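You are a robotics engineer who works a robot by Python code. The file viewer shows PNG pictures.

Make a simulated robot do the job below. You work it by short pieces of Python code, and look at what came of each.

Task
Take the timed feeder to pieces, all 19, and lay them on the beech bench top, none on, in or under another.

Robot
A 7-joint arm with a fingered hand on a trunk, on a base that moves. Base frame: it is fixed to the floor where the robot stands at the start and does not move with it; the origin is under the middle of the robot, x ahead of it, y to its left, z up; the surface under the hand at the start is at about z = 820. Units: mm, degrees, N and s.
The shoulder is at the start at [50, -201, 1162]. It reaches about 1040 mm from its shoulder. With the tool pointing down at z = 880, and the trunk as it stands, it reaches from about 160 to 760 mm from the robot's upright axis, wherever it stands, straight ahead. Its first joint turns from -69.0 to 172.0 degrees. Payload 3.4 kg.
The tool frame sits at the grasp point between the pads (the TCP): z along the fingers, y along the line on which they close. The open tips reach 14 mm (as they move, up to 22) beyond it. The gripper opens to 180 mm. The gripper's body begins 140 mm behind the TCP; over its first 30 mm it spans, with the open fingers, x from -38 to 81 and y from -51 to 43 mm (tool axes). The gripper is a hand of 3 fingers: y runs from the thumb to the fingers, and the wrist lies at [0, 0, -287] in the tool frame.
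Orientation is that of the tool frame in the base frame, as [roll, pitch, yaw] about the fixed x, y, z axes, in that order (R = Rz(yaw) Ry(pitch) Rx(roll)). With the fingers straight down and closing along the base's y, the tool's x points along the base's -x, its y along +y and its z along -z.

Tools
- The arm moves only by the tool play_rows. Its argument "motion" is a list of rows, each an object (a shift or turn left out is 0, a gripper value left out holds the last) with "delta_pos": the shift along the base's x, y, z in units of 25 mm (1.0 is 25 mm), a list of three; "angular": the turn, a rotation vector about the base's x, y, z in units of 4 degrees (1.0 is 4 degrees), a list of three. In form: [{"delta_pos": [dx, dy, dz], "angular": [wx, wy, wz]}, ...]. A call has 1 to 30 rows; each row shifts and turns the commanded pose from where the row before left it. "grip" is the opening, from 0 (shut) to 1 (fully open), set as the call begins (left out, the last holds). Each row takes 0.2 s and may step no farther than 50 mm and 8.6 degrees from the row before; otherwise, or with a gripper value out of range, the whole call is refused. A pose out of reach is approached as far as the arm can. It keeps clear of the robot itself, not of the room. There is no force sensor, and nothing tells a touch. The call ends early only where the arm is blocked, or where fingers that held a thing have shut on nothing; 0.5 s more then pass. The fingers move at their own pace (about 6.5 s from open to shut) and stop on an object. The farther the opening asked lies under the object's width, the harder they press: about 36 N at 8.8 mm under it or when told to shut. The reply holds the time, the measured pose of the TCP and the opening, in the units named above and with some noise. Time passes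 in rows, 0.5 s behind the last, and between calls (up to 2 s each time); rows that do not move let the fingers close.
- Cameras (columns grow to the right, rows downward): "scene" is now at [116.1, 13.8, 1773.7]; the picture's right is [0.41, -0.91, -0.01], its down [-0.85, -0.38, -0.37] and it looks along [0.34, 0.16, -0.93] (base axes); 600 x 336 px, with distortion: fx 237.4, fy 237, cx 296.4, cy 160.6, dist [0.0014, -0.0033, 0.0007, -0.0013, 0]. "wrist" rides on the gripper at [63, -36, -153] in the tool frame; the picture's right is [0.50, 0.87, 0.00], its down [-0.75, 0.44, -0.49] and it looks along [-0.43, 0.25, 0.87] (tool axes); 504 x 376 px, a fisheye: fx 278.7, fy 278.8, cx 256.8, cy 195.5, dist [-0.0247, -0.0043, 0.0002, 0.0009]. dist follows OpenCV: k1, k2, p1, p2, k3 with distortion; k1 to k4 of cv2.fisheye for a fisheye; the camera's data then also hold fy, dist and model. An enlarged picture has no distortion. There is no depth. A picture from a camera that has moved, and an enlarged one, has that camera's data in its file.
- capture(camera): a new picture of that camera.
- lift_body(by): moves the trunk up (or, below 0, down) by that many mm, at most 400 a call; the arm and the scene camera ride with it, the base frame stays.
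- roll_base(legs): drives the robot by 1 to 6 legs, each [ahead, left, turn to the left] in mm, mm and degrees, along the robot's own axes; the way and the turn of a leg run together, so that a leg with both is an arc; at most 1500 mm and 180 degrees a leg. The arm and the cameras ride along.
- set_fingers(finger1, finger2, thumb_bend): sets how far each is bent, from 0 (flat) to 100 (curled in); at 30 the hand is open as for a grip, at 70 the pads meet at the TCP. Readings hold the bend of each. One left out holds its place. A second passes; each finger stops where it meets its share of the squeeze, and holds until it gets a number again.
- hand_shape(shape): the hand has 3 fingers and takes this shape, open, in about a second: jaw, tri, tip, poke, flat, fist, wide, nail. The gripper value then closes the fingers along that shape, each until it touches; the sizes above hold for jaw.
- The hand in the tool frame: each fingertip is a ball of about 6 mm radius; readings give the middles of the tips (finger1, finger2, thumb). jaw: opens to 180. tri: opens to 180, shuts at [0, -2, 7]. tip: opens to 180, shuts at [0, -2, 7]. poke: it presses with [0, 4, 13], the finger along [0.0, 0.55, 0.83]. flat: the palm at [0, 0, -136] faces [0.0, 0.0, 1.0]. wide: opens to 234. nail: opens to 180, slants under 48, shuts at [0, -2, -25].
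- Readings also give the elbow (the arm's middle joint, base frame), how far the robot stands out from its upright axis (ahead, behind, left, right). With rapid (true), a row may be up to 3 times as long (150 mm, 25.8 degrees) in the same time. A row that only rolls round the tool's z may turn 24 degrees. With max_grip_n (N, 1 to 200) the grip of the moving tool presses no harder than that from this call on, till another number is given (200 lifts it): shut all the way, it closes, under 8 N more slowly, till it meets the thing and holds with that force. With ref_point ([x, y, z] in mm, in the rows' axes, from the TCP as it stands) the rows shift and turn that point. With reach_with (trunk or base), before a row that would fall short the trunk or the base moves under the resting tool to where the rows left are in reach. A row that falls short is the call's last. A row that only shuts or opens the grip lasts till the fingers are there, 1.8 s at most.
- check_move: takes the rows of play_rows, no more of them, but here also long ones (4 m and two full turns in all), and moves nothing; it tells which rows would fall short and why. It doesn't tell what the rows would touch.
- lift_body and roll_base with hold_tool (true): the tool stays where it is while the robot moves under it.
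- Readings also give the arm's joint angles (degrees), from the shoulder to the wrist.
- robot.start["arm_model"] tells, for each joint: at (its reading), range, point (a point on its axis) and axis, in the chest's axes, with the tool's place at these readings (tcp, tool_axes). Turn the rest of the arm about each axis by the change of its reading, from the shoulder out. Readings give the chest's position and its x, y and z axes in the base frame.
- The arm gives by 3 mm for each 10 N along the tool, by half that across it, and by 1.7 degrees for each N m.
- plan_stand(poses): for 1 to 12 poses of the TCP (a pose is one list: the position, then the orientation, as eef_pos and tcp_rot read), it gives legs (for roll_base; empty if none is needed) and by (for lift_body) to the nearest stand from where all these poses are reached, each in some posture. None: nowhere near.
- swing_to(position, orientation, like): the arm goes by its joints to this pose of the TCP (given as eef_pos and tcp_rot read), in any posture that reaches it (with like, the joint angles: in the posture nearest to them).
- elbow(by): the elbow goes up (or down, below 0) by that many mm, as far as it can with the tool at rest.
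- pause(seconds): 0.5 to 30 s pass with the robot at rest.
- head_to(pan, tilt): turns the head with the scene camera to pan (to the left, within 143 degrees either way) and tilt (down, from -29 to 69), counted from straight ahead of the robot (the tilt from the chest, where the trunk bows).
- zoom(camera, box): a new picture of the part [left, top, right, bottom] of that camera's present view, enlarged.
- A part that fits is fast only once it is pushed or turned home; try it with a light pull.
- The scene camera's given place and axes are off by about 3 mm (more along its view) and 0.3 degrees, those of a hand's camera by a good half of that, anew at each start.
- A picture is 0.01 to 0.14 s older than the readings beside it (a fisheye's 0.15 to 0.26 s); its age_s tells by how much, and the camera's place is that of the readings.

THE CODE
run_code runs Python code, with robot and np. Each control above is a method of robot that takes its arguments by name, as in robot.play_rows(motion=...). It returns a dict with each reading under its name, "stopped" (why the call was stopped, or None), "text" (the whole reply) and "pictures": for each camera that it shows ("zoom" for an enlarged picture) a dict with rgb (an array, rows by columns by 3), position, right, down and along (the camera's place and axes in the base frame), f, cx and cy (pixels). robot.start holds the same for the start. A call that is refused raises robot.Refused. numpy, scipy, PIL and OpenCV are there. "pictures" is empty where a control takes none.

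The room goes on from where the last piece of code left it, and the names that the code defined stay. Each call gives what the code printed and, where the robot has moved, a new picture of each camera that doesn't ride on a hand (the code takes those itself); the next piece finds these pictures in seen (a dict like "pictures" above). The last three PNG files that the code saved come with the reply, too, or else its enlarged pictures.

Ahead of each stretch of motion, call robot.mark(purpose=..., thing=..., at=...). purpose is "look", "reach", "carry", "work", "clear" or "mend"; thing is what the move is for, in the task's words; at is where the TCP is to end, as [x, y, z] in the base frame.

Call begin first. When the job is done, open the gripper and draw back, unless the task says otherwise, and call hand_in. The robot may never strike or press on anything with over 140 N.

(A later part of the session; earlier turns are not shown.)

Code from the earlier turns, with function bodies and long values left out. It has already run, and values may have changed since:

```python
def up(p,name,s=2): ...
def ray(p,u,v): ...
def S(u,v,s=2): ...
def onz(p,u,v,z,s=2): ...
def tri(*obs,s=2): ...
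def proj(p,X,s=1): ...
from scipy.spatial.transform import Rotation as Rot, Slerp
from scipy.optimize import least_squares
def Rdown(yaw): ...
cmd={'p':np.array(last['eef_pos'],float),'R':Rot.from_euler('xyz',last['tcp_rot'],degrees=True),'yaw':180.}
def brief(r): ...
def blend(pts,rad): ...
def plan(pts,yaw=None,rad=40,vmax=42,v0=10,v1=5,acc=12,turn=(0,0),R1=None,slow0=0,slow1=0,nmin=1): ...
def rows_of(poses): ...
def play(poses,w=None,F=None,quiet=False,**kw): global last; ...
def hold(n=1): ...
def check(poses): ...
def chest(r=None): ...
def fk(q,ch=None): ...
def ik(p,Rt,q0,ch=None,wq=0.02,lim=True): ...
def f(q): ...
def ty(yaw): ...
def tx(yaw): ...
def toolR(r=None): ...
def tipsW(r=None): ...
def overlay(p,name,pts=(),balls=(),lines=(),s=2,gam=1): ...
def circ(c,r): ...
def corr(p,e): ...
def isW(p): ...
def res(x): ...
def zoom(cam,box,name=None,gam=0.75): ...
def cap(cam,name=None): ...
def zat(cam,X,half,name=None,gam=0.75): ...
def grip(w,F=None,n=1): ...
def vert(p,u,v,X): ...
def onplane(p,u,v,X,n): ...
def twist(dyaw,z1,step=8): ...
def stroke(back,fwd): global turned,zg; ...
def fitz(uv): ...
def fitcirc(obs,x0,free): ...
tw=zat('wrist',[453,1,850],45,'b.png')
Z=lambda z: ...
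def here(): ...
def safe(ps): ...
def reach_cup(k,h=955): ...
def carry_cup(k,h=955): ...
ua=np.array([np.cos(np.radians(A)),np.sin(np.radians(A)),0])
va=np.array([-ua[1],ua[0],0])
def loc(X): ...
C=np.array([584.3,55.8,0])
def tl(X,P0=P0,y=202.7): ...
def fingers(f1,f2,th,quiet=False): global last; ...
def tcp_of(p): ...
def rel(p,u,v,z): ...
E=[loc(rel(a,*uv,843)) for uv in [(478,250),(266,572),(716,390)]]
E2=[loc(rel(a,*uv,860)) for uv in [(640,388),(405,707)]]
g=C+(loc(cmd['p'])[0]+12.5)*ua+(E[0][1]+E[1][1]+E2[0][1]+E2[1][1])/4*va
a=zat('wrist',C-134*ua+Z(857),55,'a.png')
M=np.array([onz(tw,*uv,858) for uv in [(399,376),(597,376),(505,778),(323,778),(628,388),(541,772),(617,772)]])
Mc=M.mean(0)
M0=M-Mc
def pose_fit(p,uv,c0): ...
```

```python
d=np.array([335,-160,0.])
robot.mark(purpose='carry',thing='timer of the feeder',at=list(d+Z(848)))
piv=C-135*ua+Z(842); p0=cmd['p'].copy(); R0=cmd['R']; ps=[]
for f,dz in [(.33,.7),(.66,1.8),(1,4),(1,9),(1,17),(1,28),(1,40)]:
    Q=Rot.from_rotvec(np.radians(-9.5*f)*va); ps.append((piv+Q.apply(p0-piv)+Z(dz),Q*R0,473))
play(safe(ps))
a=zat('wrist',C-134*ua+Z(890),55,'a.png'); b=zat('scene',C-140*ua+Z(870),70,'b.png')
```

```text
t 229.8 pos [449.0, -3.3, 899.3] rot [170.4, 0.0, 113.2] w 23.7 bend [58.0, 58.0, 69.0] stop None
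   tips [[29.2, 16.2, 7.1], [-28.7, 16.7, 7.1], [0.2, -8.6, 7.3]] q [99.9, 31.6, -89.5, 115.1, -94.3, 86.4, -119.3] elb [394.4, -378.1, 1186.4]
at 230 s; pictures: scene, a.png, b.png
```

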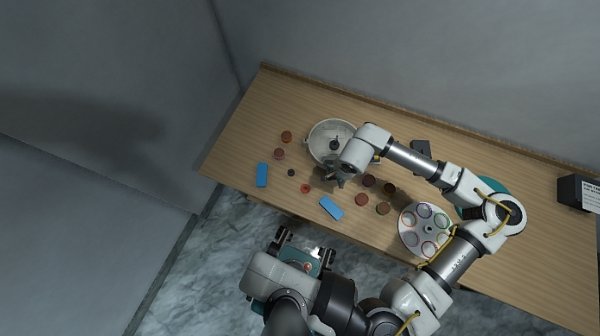

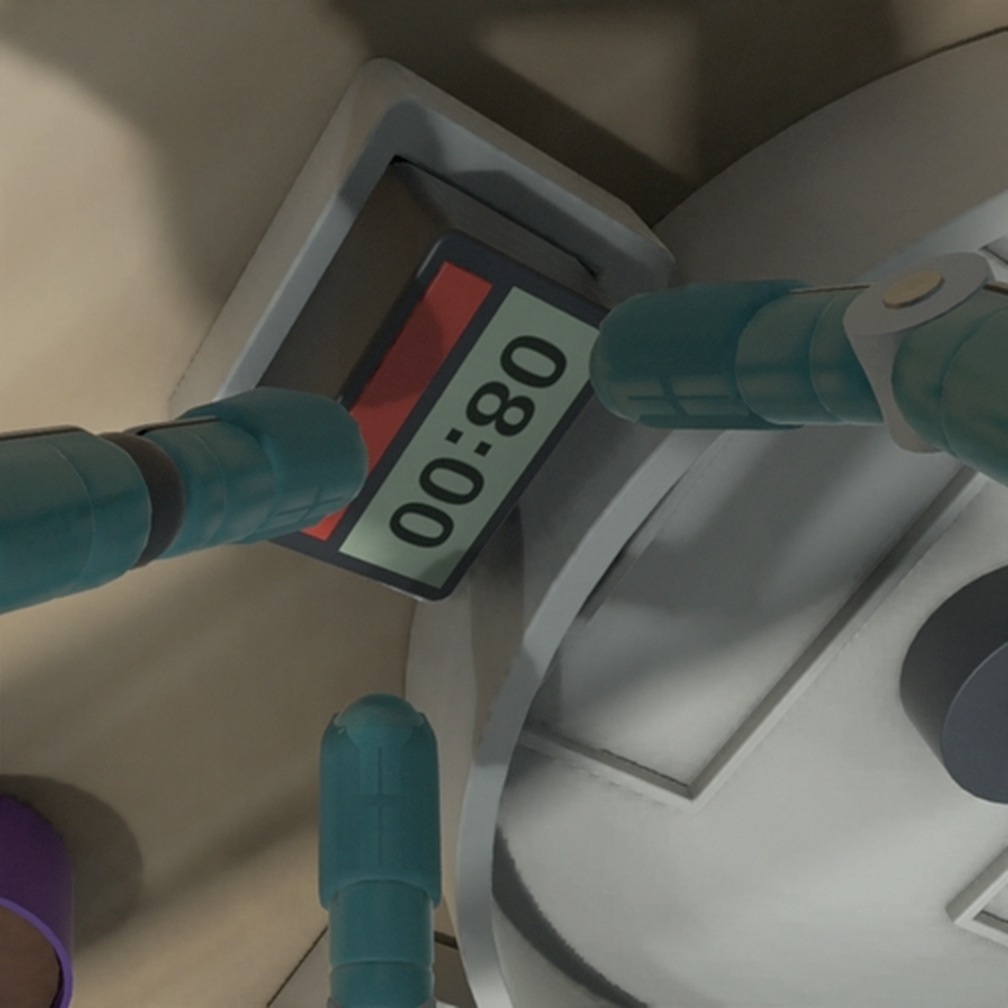

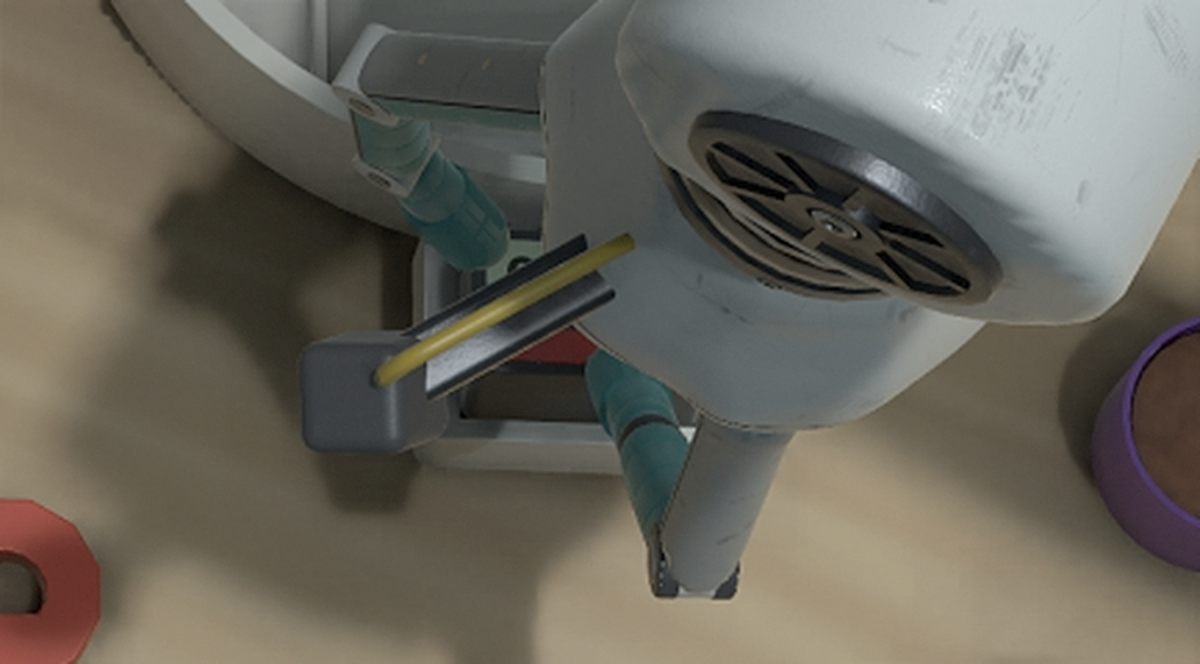

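```python
M_all=M0.copy()
idx=[0,1,2,5,6]; M0=M_all[idx]
x=pose_fit(a,[(441,588),(339,551),(514,288),(493,283),(444,263)],Mc); M0=M_all
print([loc(onz(a,*uv,842)) for uv in [(395,154),(608,270)]], loc(cmd['p']),loc(tcp_of(a)))
```

```text
centre [-131.9    0.6  859. ] turn about u,v,z [ 1.9 10.  -0.3] 2.088072791371644
[array([-152.1,   24.3,  842. ]), array([-116.3,   24.8,  842. ])] [-145.8   -0.8  898.4] [-148.2   -1.4  899. ]
at 230 s; pictures: none, as the robot has not moved
```

```python
g=g-1*ua
robot.mark(purpose='mend',thing='timer of the feeder',at=list(g+Z(860)))
fingers(55,55,65.5,quiet=True)
play(plan([g+Z(876),g+Z(860)],rad=8,R1=Rdown(473),turn=(0,18),v1=5,vmax=14),F=26)
fingers(58.6,58.6,68.5)
fingers(62,62,72)
a=zat('wrist',C-134*ua+Z(857),55,'a.png'); b=zat('scene',C-140*ua+Z(857),70,'b.png')
```

```text
t 232.0 pos [450.5, -1.0, 860.1] rot [-179.9, 0.0, 113.1] w 36.1 bend [55.0, 55.0, 65.0] stop None
   tips [[34.3, 19.9, 7.4], [-35.7, 19.7, 7.3], [0.2, -17.5, 6.9]] q [96.1, 28.0, -92.0, 105.8, -90.5, 88.3, -125.2] elb [406.1, -354.7, 1161.9]
t 233.3 pos [449.9, -2.4, 860.8] rot [-179.9, 0.1, 113.0] w 24.9 bend [58.0, 58.0, 68.0] stop None
   tips [[28.6, 16.3, 7.0], [-29.7, 16.8, 6.5], [-0.1, -10.6, 8.6]] q [96.1, 27.9, -92.0, 105.8, -90.5, 88.3, -125.2] elb [406.1, -354.7, 1161.9]
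t 234.2 pos [447.7, -2.5, 861.2] rot [-179.9, -0.1, 113.1] w 21.4 bend [57.0, 58.0, 71.0] stop None
   tips [[29.2, 17.7, 10.8], [-29.2, 17.1, 9.4], [-0.4, -4.7, 7.5]] q [96.1, 28.1, -92.0, 106.0, -90.4, 88.3, -125.2] elb [408.1, -353.7, 1162.7]
at 234 s; pictures: scene, a.png, b.png
```

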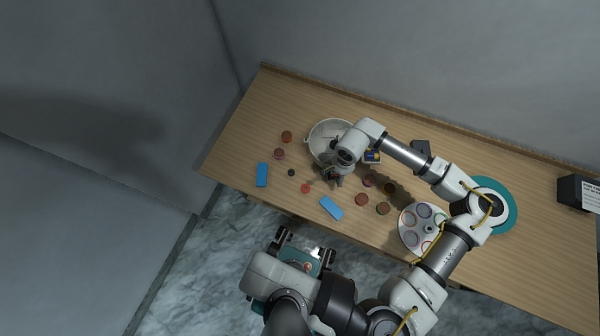

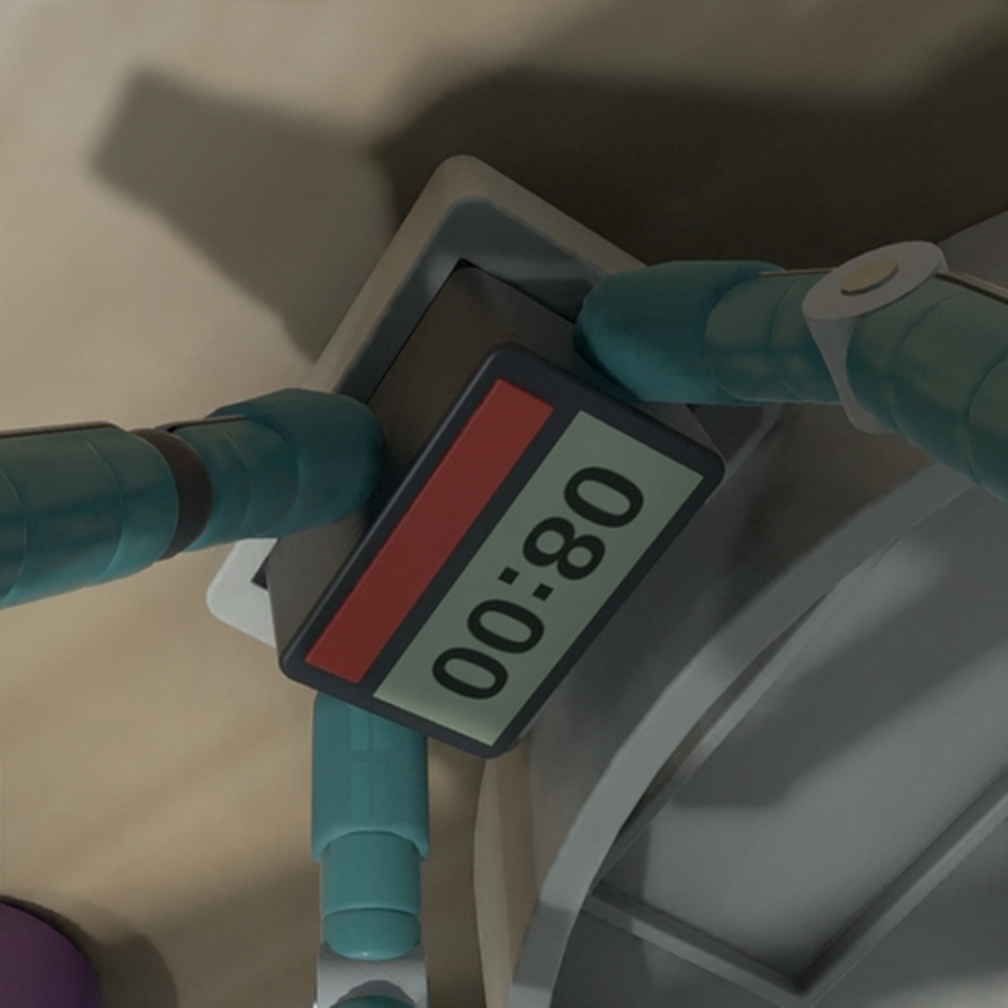

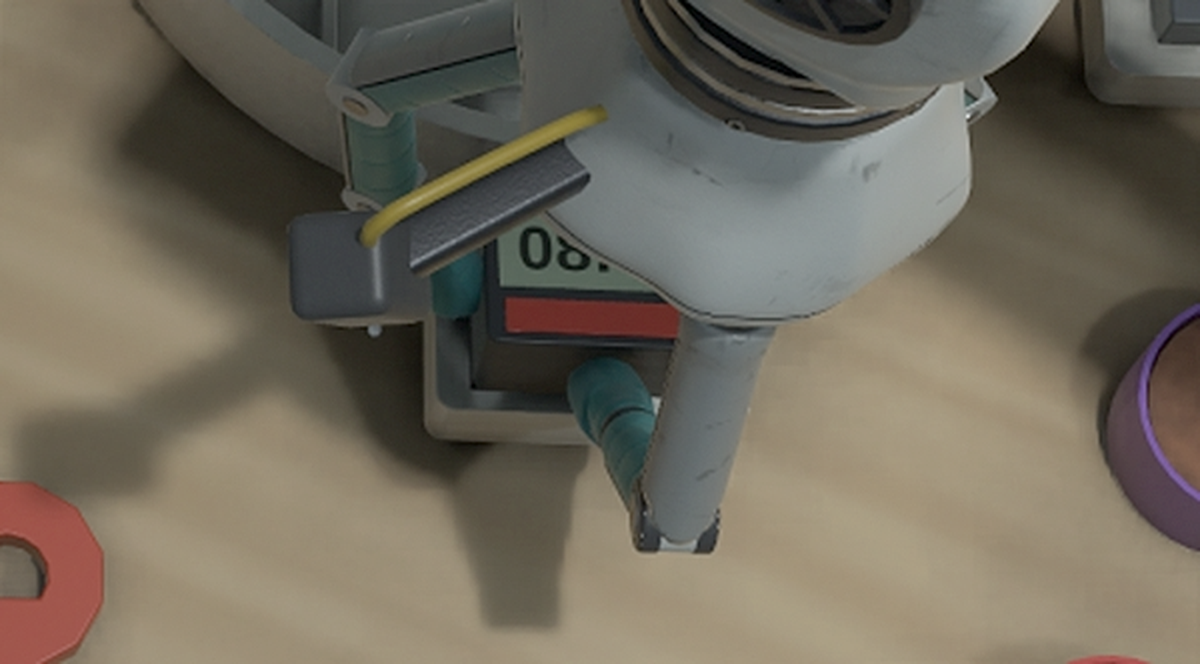

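```python
last=robot.set_fingers(finger1=68,finger2=68); brief(last)
a=zat('wrist',C-134*ua+Z(857),55,'a.png'); b=zat('scene',C-140*ua+Z(857),70,'b.png')
```

```text
t 235.3 pos [449.4, -2.2, 862.8] rot [179.9, 0.0, 113.0] w 21.7 bend [57.0, 58.0, 72.0] stop None
   tips [[28.9, 17.8, 11.1], [-28.4, 16.7, 10.9], [0.2, -3.8, 5.5]] q [96.1, 28.1, -92.0, 106.1, -90.5, 88.3, -125.1] elb [407.4, -351.6, 1163.5]
at 235 s; pictures: scene, a.png, b.png
```

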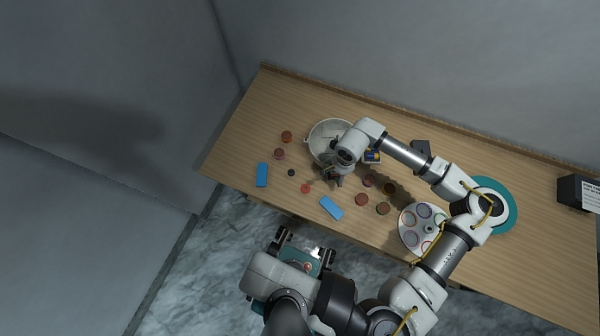

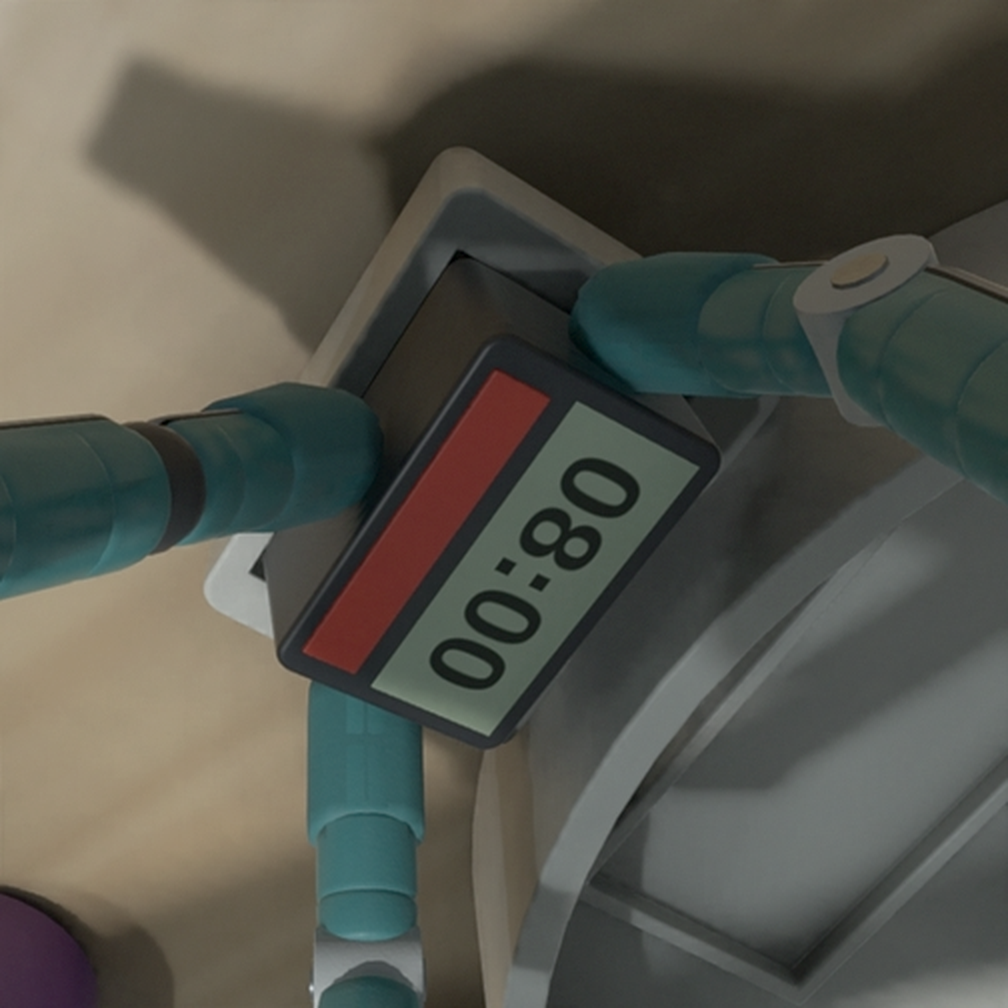

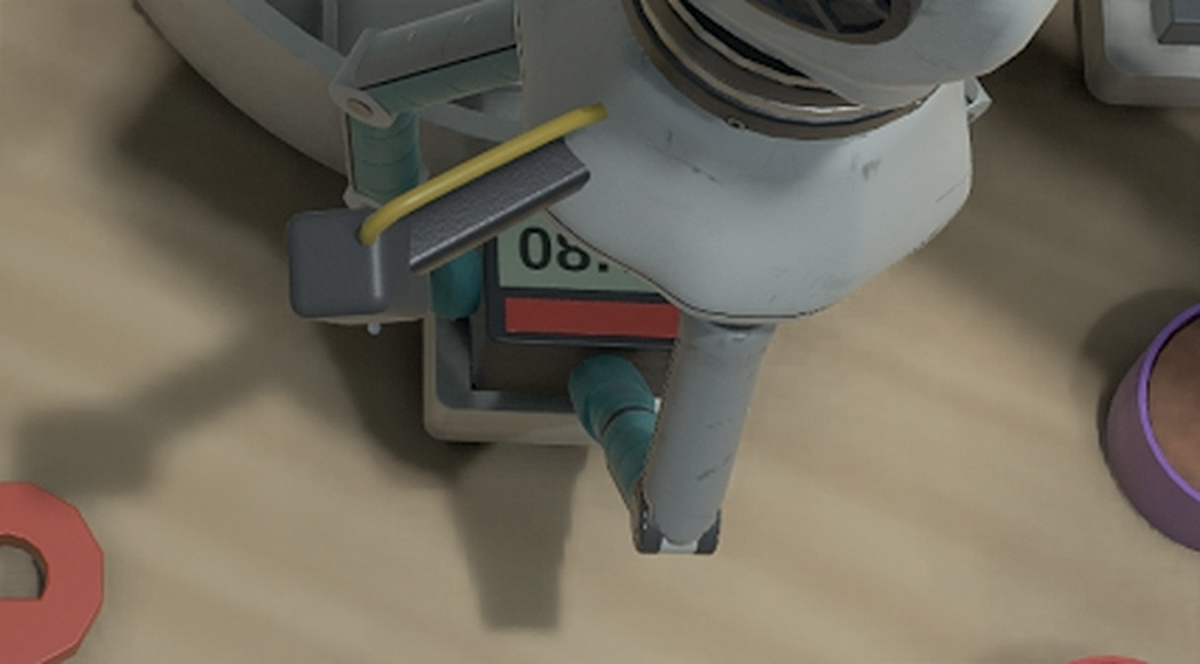

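```python
robot.mark(purpose='carry',thing='timer of the feeder',at=list(d+Z(848)))
piv=C-132*ua+Z(842); p0=cmd['p'].copy(); R0=cmd['R']; ps=[]
for f,dz in [(.25,2),(.5,4),(.75,6),(1,8),(1,11)]:
    Q=Rot.from_rotvec(np.radians(-8*f)*va); ps.append((piv+Q.apply(p0-piv)+Z(dz),Q*R0,473))
play(safe(ps))
a=zat('wrist',C-134*ua+Z(862),55,'a.png'); b=zat('scene',C-140*ua+Z(857),70,'b.png')
```

```text
t 237.0 pos [446.3, -4.3, 869.5] rot [172.1, 0.1, 112.9] w 19.6 bend [57.0, 58.0, 73.0] stop None
   tips [[28.9, 16.9, 11.6], [-28.4, 16.9, 10.7], [0.6, -0.2, 4.0]] q [97.2, 30.9, -91.1, 113.9, -96.2, 85.4, -119.7] elb [397.3, -369.4, 1172.0]
at 237 s; pictures: scene, a.png, b.png
```

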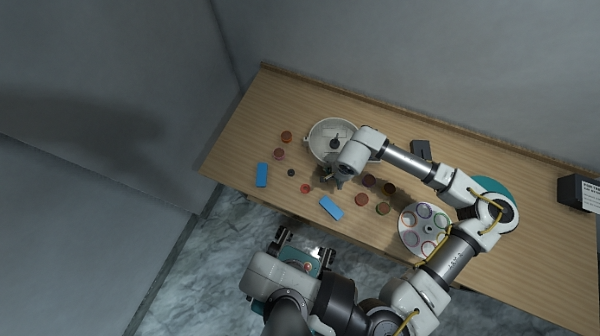

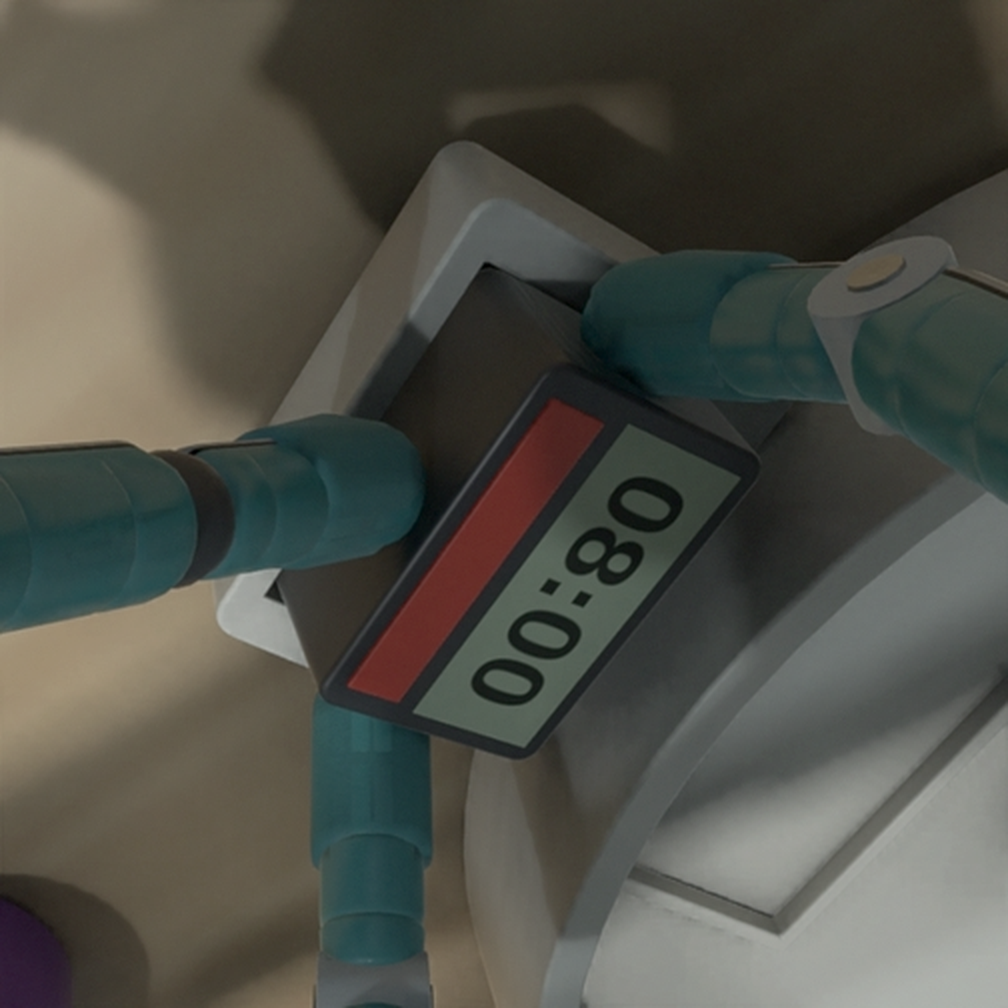

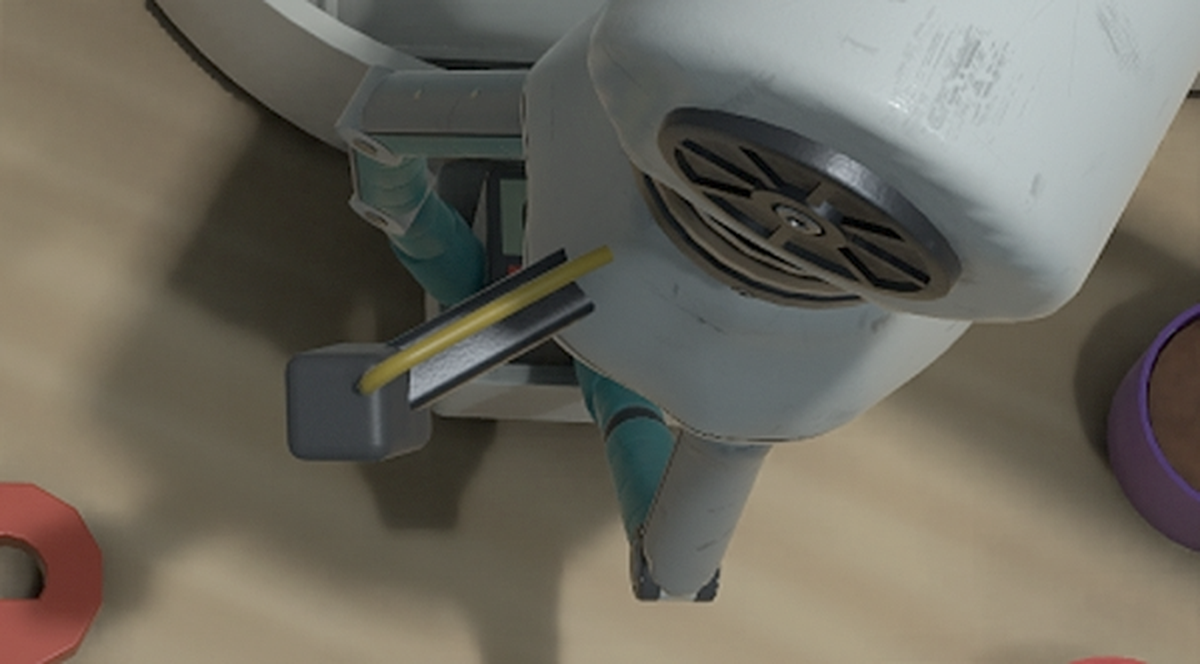

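```python
robot.mark(purpose='mend',thing='timer of the feeder',at=list(p0))
play(ps[-2::-1]+[(p0,R0,473)])
last=robot.set_fingers(thumb_bend=65); brief(last)
a=zat('wrist',C-134*ua+Z(857),55,'a.png'); b=zat('scene',C-140*ua+Z(857),70,'b.png')
```

```text
t 238.4 pos [450.2, -2.9, 863.0] rot [179.7, -0.2, 112.8] w 19.6 bend [57.0, 58.0, 73.0] stop None
   tips [[28.9, 16.9, 11.6], [-29.3, 15.9, 10.9], [0.6, -0.2, 4.0]] q [96.0, 28.2, -91.6, 106.3, -90.6, 88.3, -124.8] elb [403.0, -355.6, 1160.1]
t 239.2 pos [452.4, -1.8, 863.4] rot [179.5, -0.2, 112.9] w 29.8 bend [58.0, 58.0, 64.0] stop None
   tips [[28.8, 14.9, 12.0], [-29.6, 14.2, 10.8], [-0.7, -19.0, 7.3]] q [96.1, 28.2, -91.5, 106.1, -90.7, 88.3, -125.0] elb [405.6, -355.6, 1162.1]
at 239 s; pictures: scene, a.png, b.png
```

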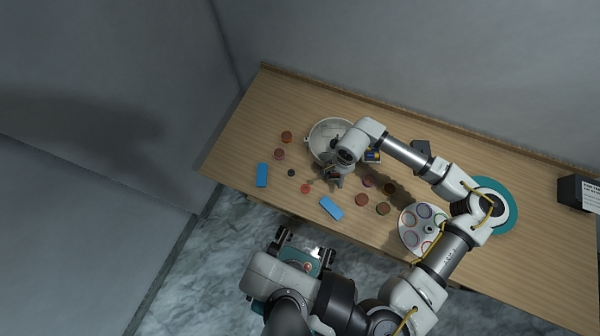

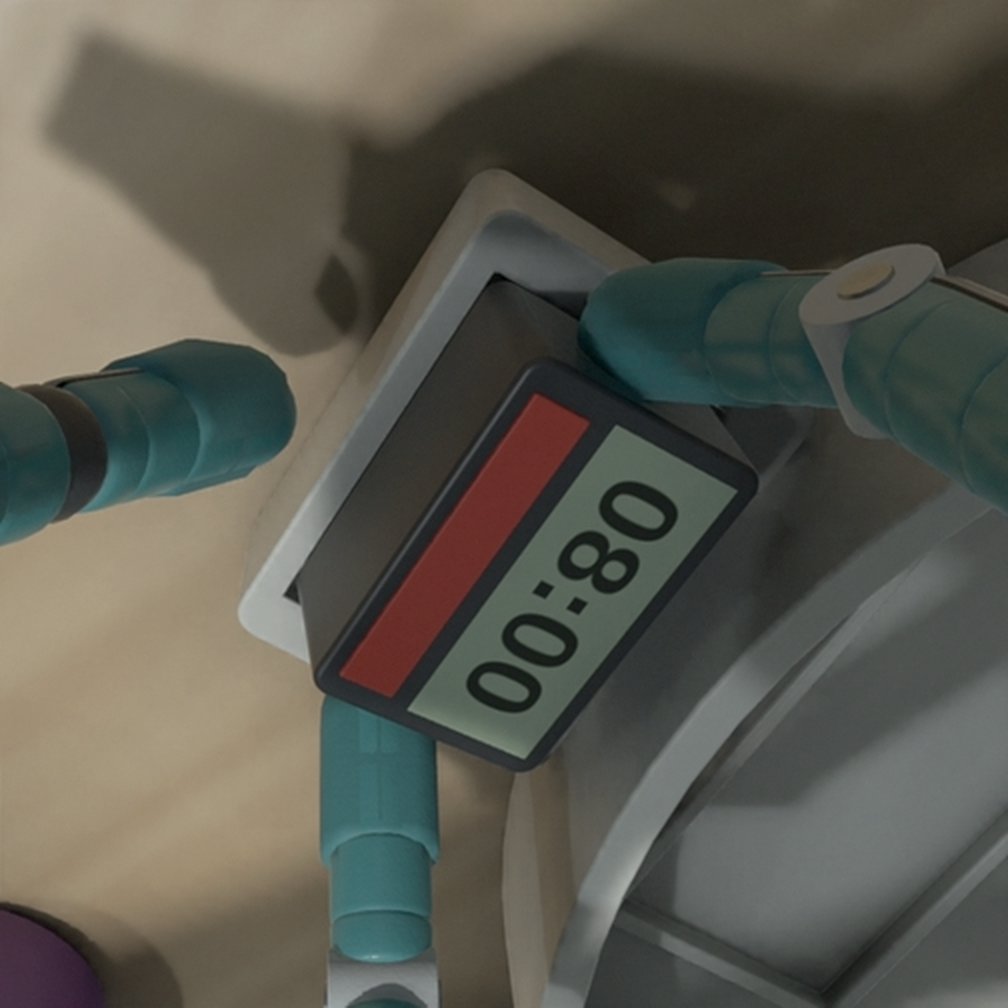

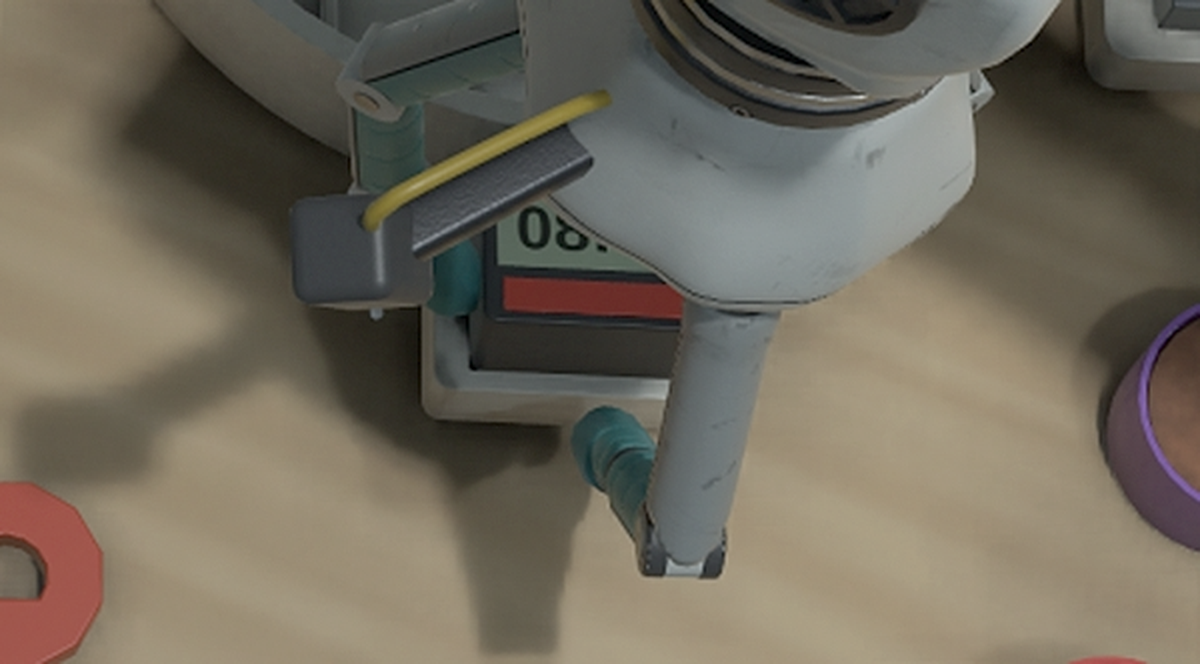

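```python
x=pose_fit(a,[(523,759),(407,710),(617,425),(737,491),(394,699),(590,419),(537,393)],Mc)
p1=cmd['p'].copy()
play([(p1+Z(-2)-1*ua,R0,473),(p1+Z(-4)-2*ua,R0,473),(p1+Z(-5)-3*ua,R0,473)])
a=zat('wrist',C-134*ua+Z(857),55,'a.png'); b=zat('scene',C-140*ua+Z(857),70,'b.png')
```

```text
centre [-125.9   -0.7  858.9] turn about u,v,z [ 0.2 11.  -1.7] 2.443755196119355
t 240.0 pos [451.5, -2.7, 862.1] rot [179.1, -0.4, 112.8] w 29.9 bend [58.0, 58.0, 64.0] stop None
   tips [[28.9, 15.5, 11.9], [-28.5, 14.6, 11.2], [-0.7, -19.0, 7.3]] q [95.9, 28.5, -91.5, 106.6, -91.0, 87.9, -124.7] elb [402.1, -356.9, 1161.2]
at 240 s; pictures: scene, a.png, b.png
```

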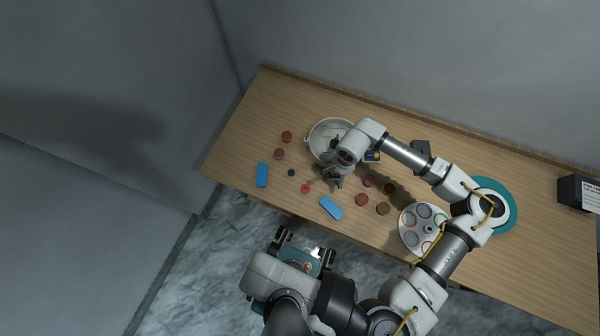

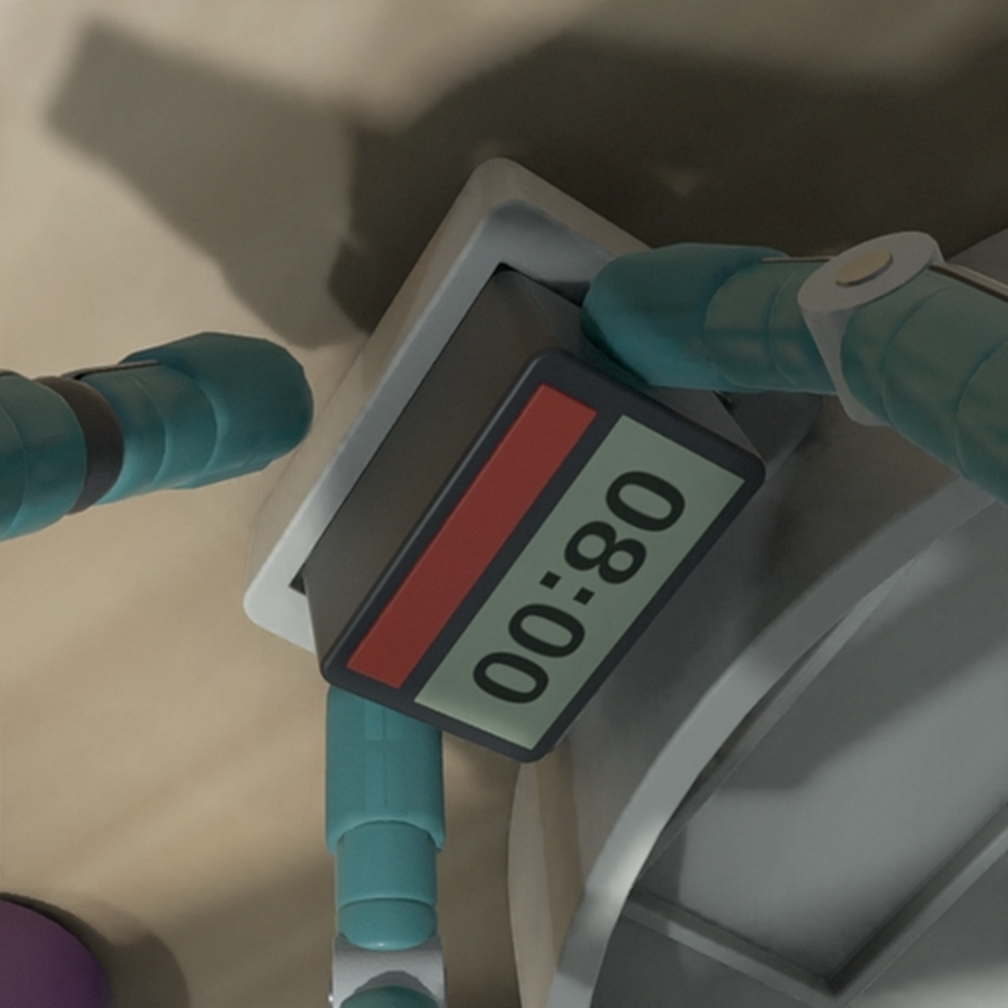

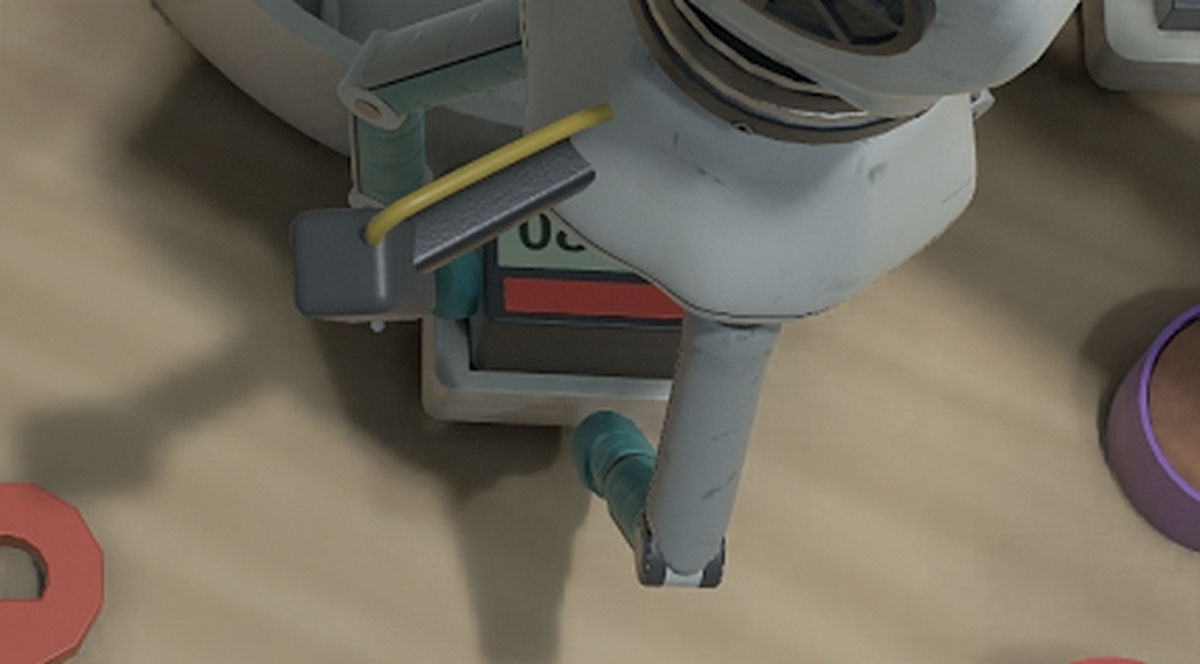

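```python
play([(p1+Z(-1),R0,473),(p1+Z(3)+1.5*ua,R0,473)],quiet=True)
fingers(54,54,65)
play(plan([cmd['p']*[1,1,0]+Z(884),cmd['p']*[1,1,0]+18*ua+Z(884)],rad=8,vmax=12))
a=zat('wrist',C-128*ua+Z(860),55,'a.png'); b=zat('scene',C-134*ua+Z(857),70,'b.png')
```

```text
t 241.9 pos [451.2, -1.7, 863.4] rot [179.8, -0.1, 113.0] w 38.0 bend [54.0, 54.0, 64.0] stop None
   tips [[36.2, 21.6, 8.1], [-37.0, 20.6, 6.7], [0.2, -18.5, 7.2]] q [96.1, 28.0, -91.5, 106.0, -90.5, 88.6, -125.0] elb [406.8, -354.3, 1162.8]
t 243.5 pos [467.6, 6.0, 884.8] rot [179.8, -0.1, 113.0] w 38.0 bend [54.0, 54.0, 64.0] stop None
   tips [[36.2, 21.6, 8.1], [-37.0, 22.4, 7.2], [0.2, -18.5, 7.2]] q [98.4, 26.7, -91.2, 102.4, -88.1, 89.4, -127.2] elb [411.6, -345.9, 1178.9]
at 243 s; pictures: scene, a.png, b.png
```

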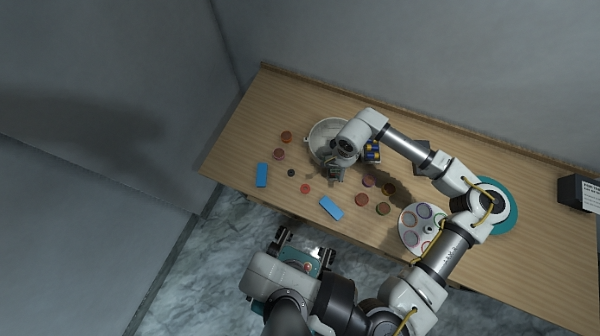

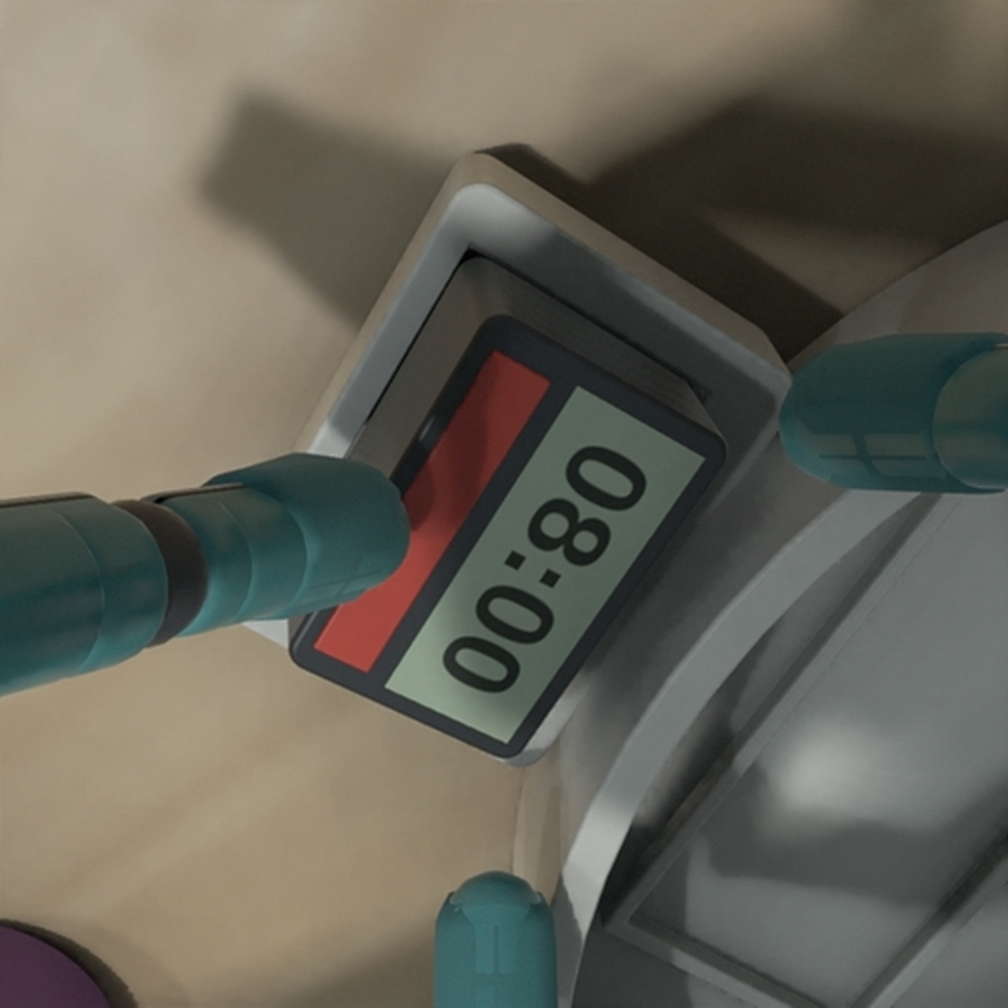

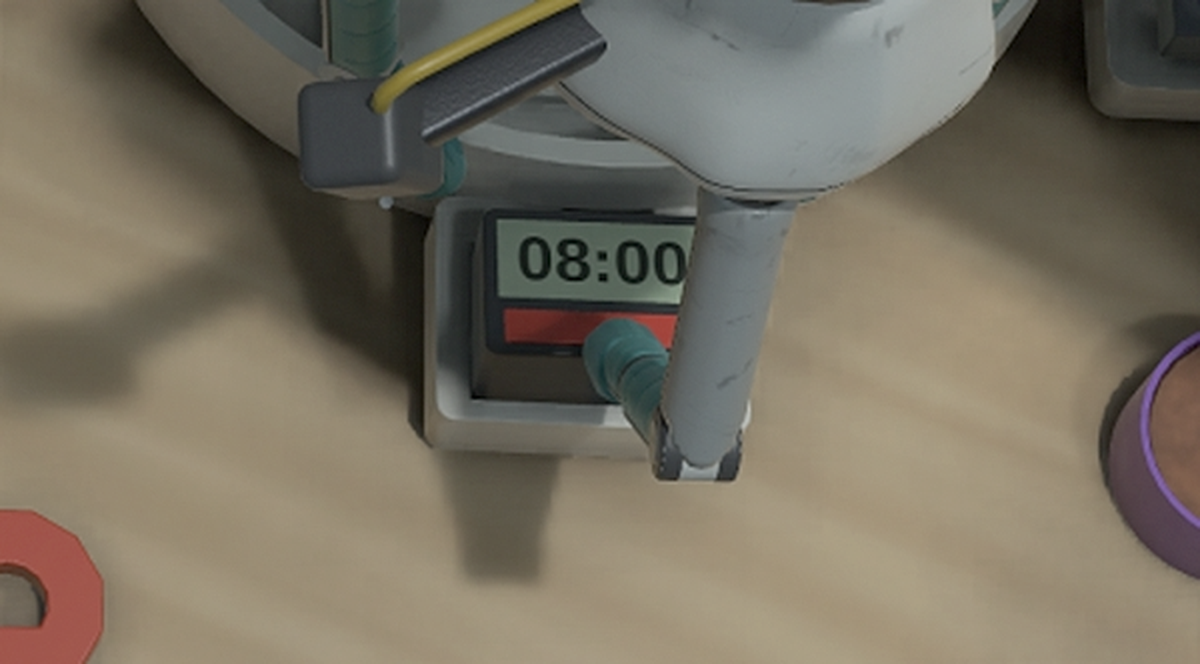

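```python
q=dict(a); q['position']=a['position']-tcp_of(a)+cmd['p']+Z(.5)
x=pose_fit(q,[(506,742),(385,686),(578,386),(703,457),(370,673),(551,380),(498,349)],Mc)
edge=Rot.from_rotvec(x[3:]).apply(onz(tw,682,565,858)-Mc)+x[:3]
th=cmd['p']-18.5*ua-Z(7.2)
print('edge',loc(edge),'thumb',loc(th),'seen',loc(onz(q,345,520,th[2]+.5)), 'edge seen',loc(onz(q,440,395,edge[2]-1)))
```

```text
centre [-123.2    0.3  856.6] turn about u,v,z [-1.9 10.9 -1.7] 2.4141210776817843
edge [-138.2   -4.6  859.6] thumb [-143.    -0.8  876.8] seen [-143.9   -0.5  877.3] edge seen [-139.3   11.4  858.6]
at 243 s; pictures: none, as the robot has not moved
```

```python
Rt=Rot.from_rotvec(np.radians(-6)*va)*Rdown(473); tip=np.array([0,-18.9,7.2])
def at_thumb(u,z,R): return (C+u*ua-0.8*va+Z(z)-R.apply(tip),R,473)
Rh=Rot.from_rotvec(np.radians(-3)*va)*Rdown(473)
play(safe([at_thumb(-141.3,874,Rh),at_thumb(-139.8,870,Rt),at_thumb(-139.8,867,Rt),at_thumb(-139.8,864,Rt),at_thumb(-141,861,Rt),at_thumb(-142.5,858.5,Rt),at_thumb(-144,856,Rt)]))
a=zat('wrist',C-128*ua+Z(860),55,'a.png'); b=zat('scene',C-134*ua+Z(857),70,'b.png')
```

```text
t 245.5 pos [465.5, 5.4, 874.3] rot [174.2, -0.3, 113.0] w 36.8 bend [54.0, 54.0, 64.0] stop None
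   tips [[36.2, 21.6, 8.1], [-37.5, 21.2, 6.5], [0.2, -15.4, 7.0]] q [97.7, 28.9, -91.3, 107.6, -93.3, 85.8, -124.1] elb [402.0, -358.0, 1175.3]
at 245 s; pictures: scene, a.png, b.png
```

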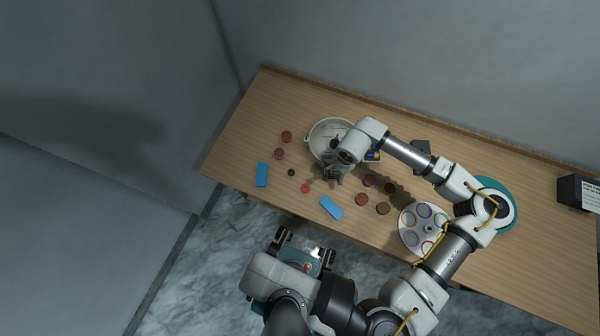

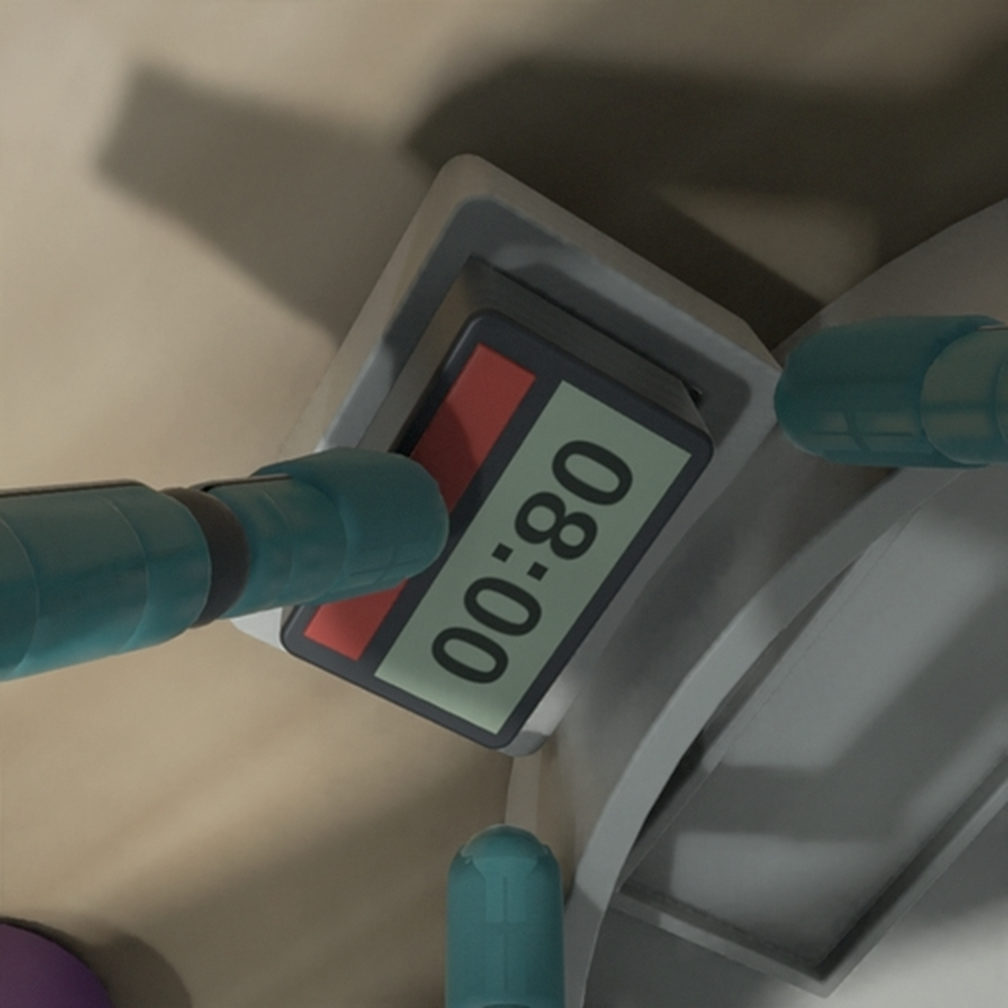

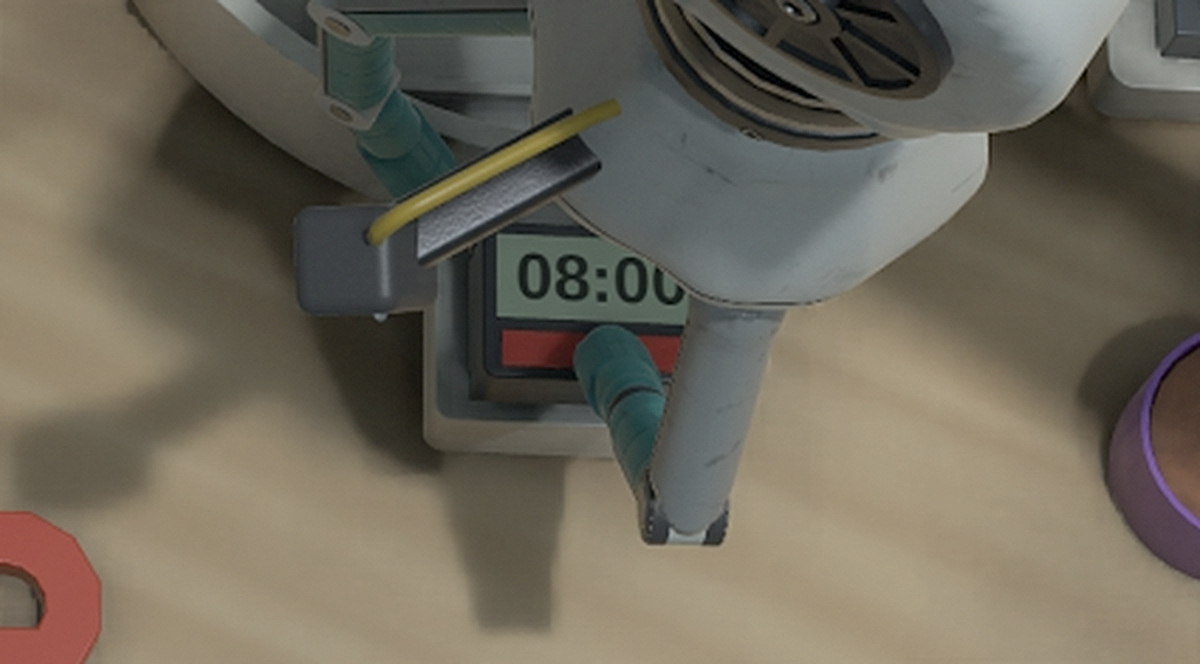

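```python
x=pose_fit(a,[(497,734),(374,674),(562,380),(692,455),(357,659),(535,375),(479,343)],Mc)
g=C-143.5*ua-0.3*va
robot.mark(purpose='reach',thing='timer of the feeder',at=list(g+Z(860.5)))
play(plan([here()+Z(888),g+Z(888),g+Z(860.5)],yaw=471.5,R1=Rdown(471.5),rad=8,turn=(20,22),vmax=12,v0=8,v1=6))
a=zat('wrist',C-128*ua+Z(858),55,'a.png'); b=zat('scene',C-134*ua+Z(857),70,'b.png')
```

```text
centre [-128.    -0.5  856.9] turn about u,v,z [ 0.6  0.4 -1.1] 2.6704326941049317
t 247.2 pos [448.9, -0.9, 860.5] rot [-180.0, -0.2, 111.6] w 38.4 bend [54.0, 54.0, 65.0] stop None
   tips [[36.2, 21.6, 8.1], [-37.5, 21.2, 6.5], [0.1, -18.0, 8.3]] q [96.3, 27.9, -92.0, 105.9, -90.2, 88.2, -123.6] elb [405.1, -351.0, 1162.1]
at 247 s; pictures: scene, a.png, b.png
```

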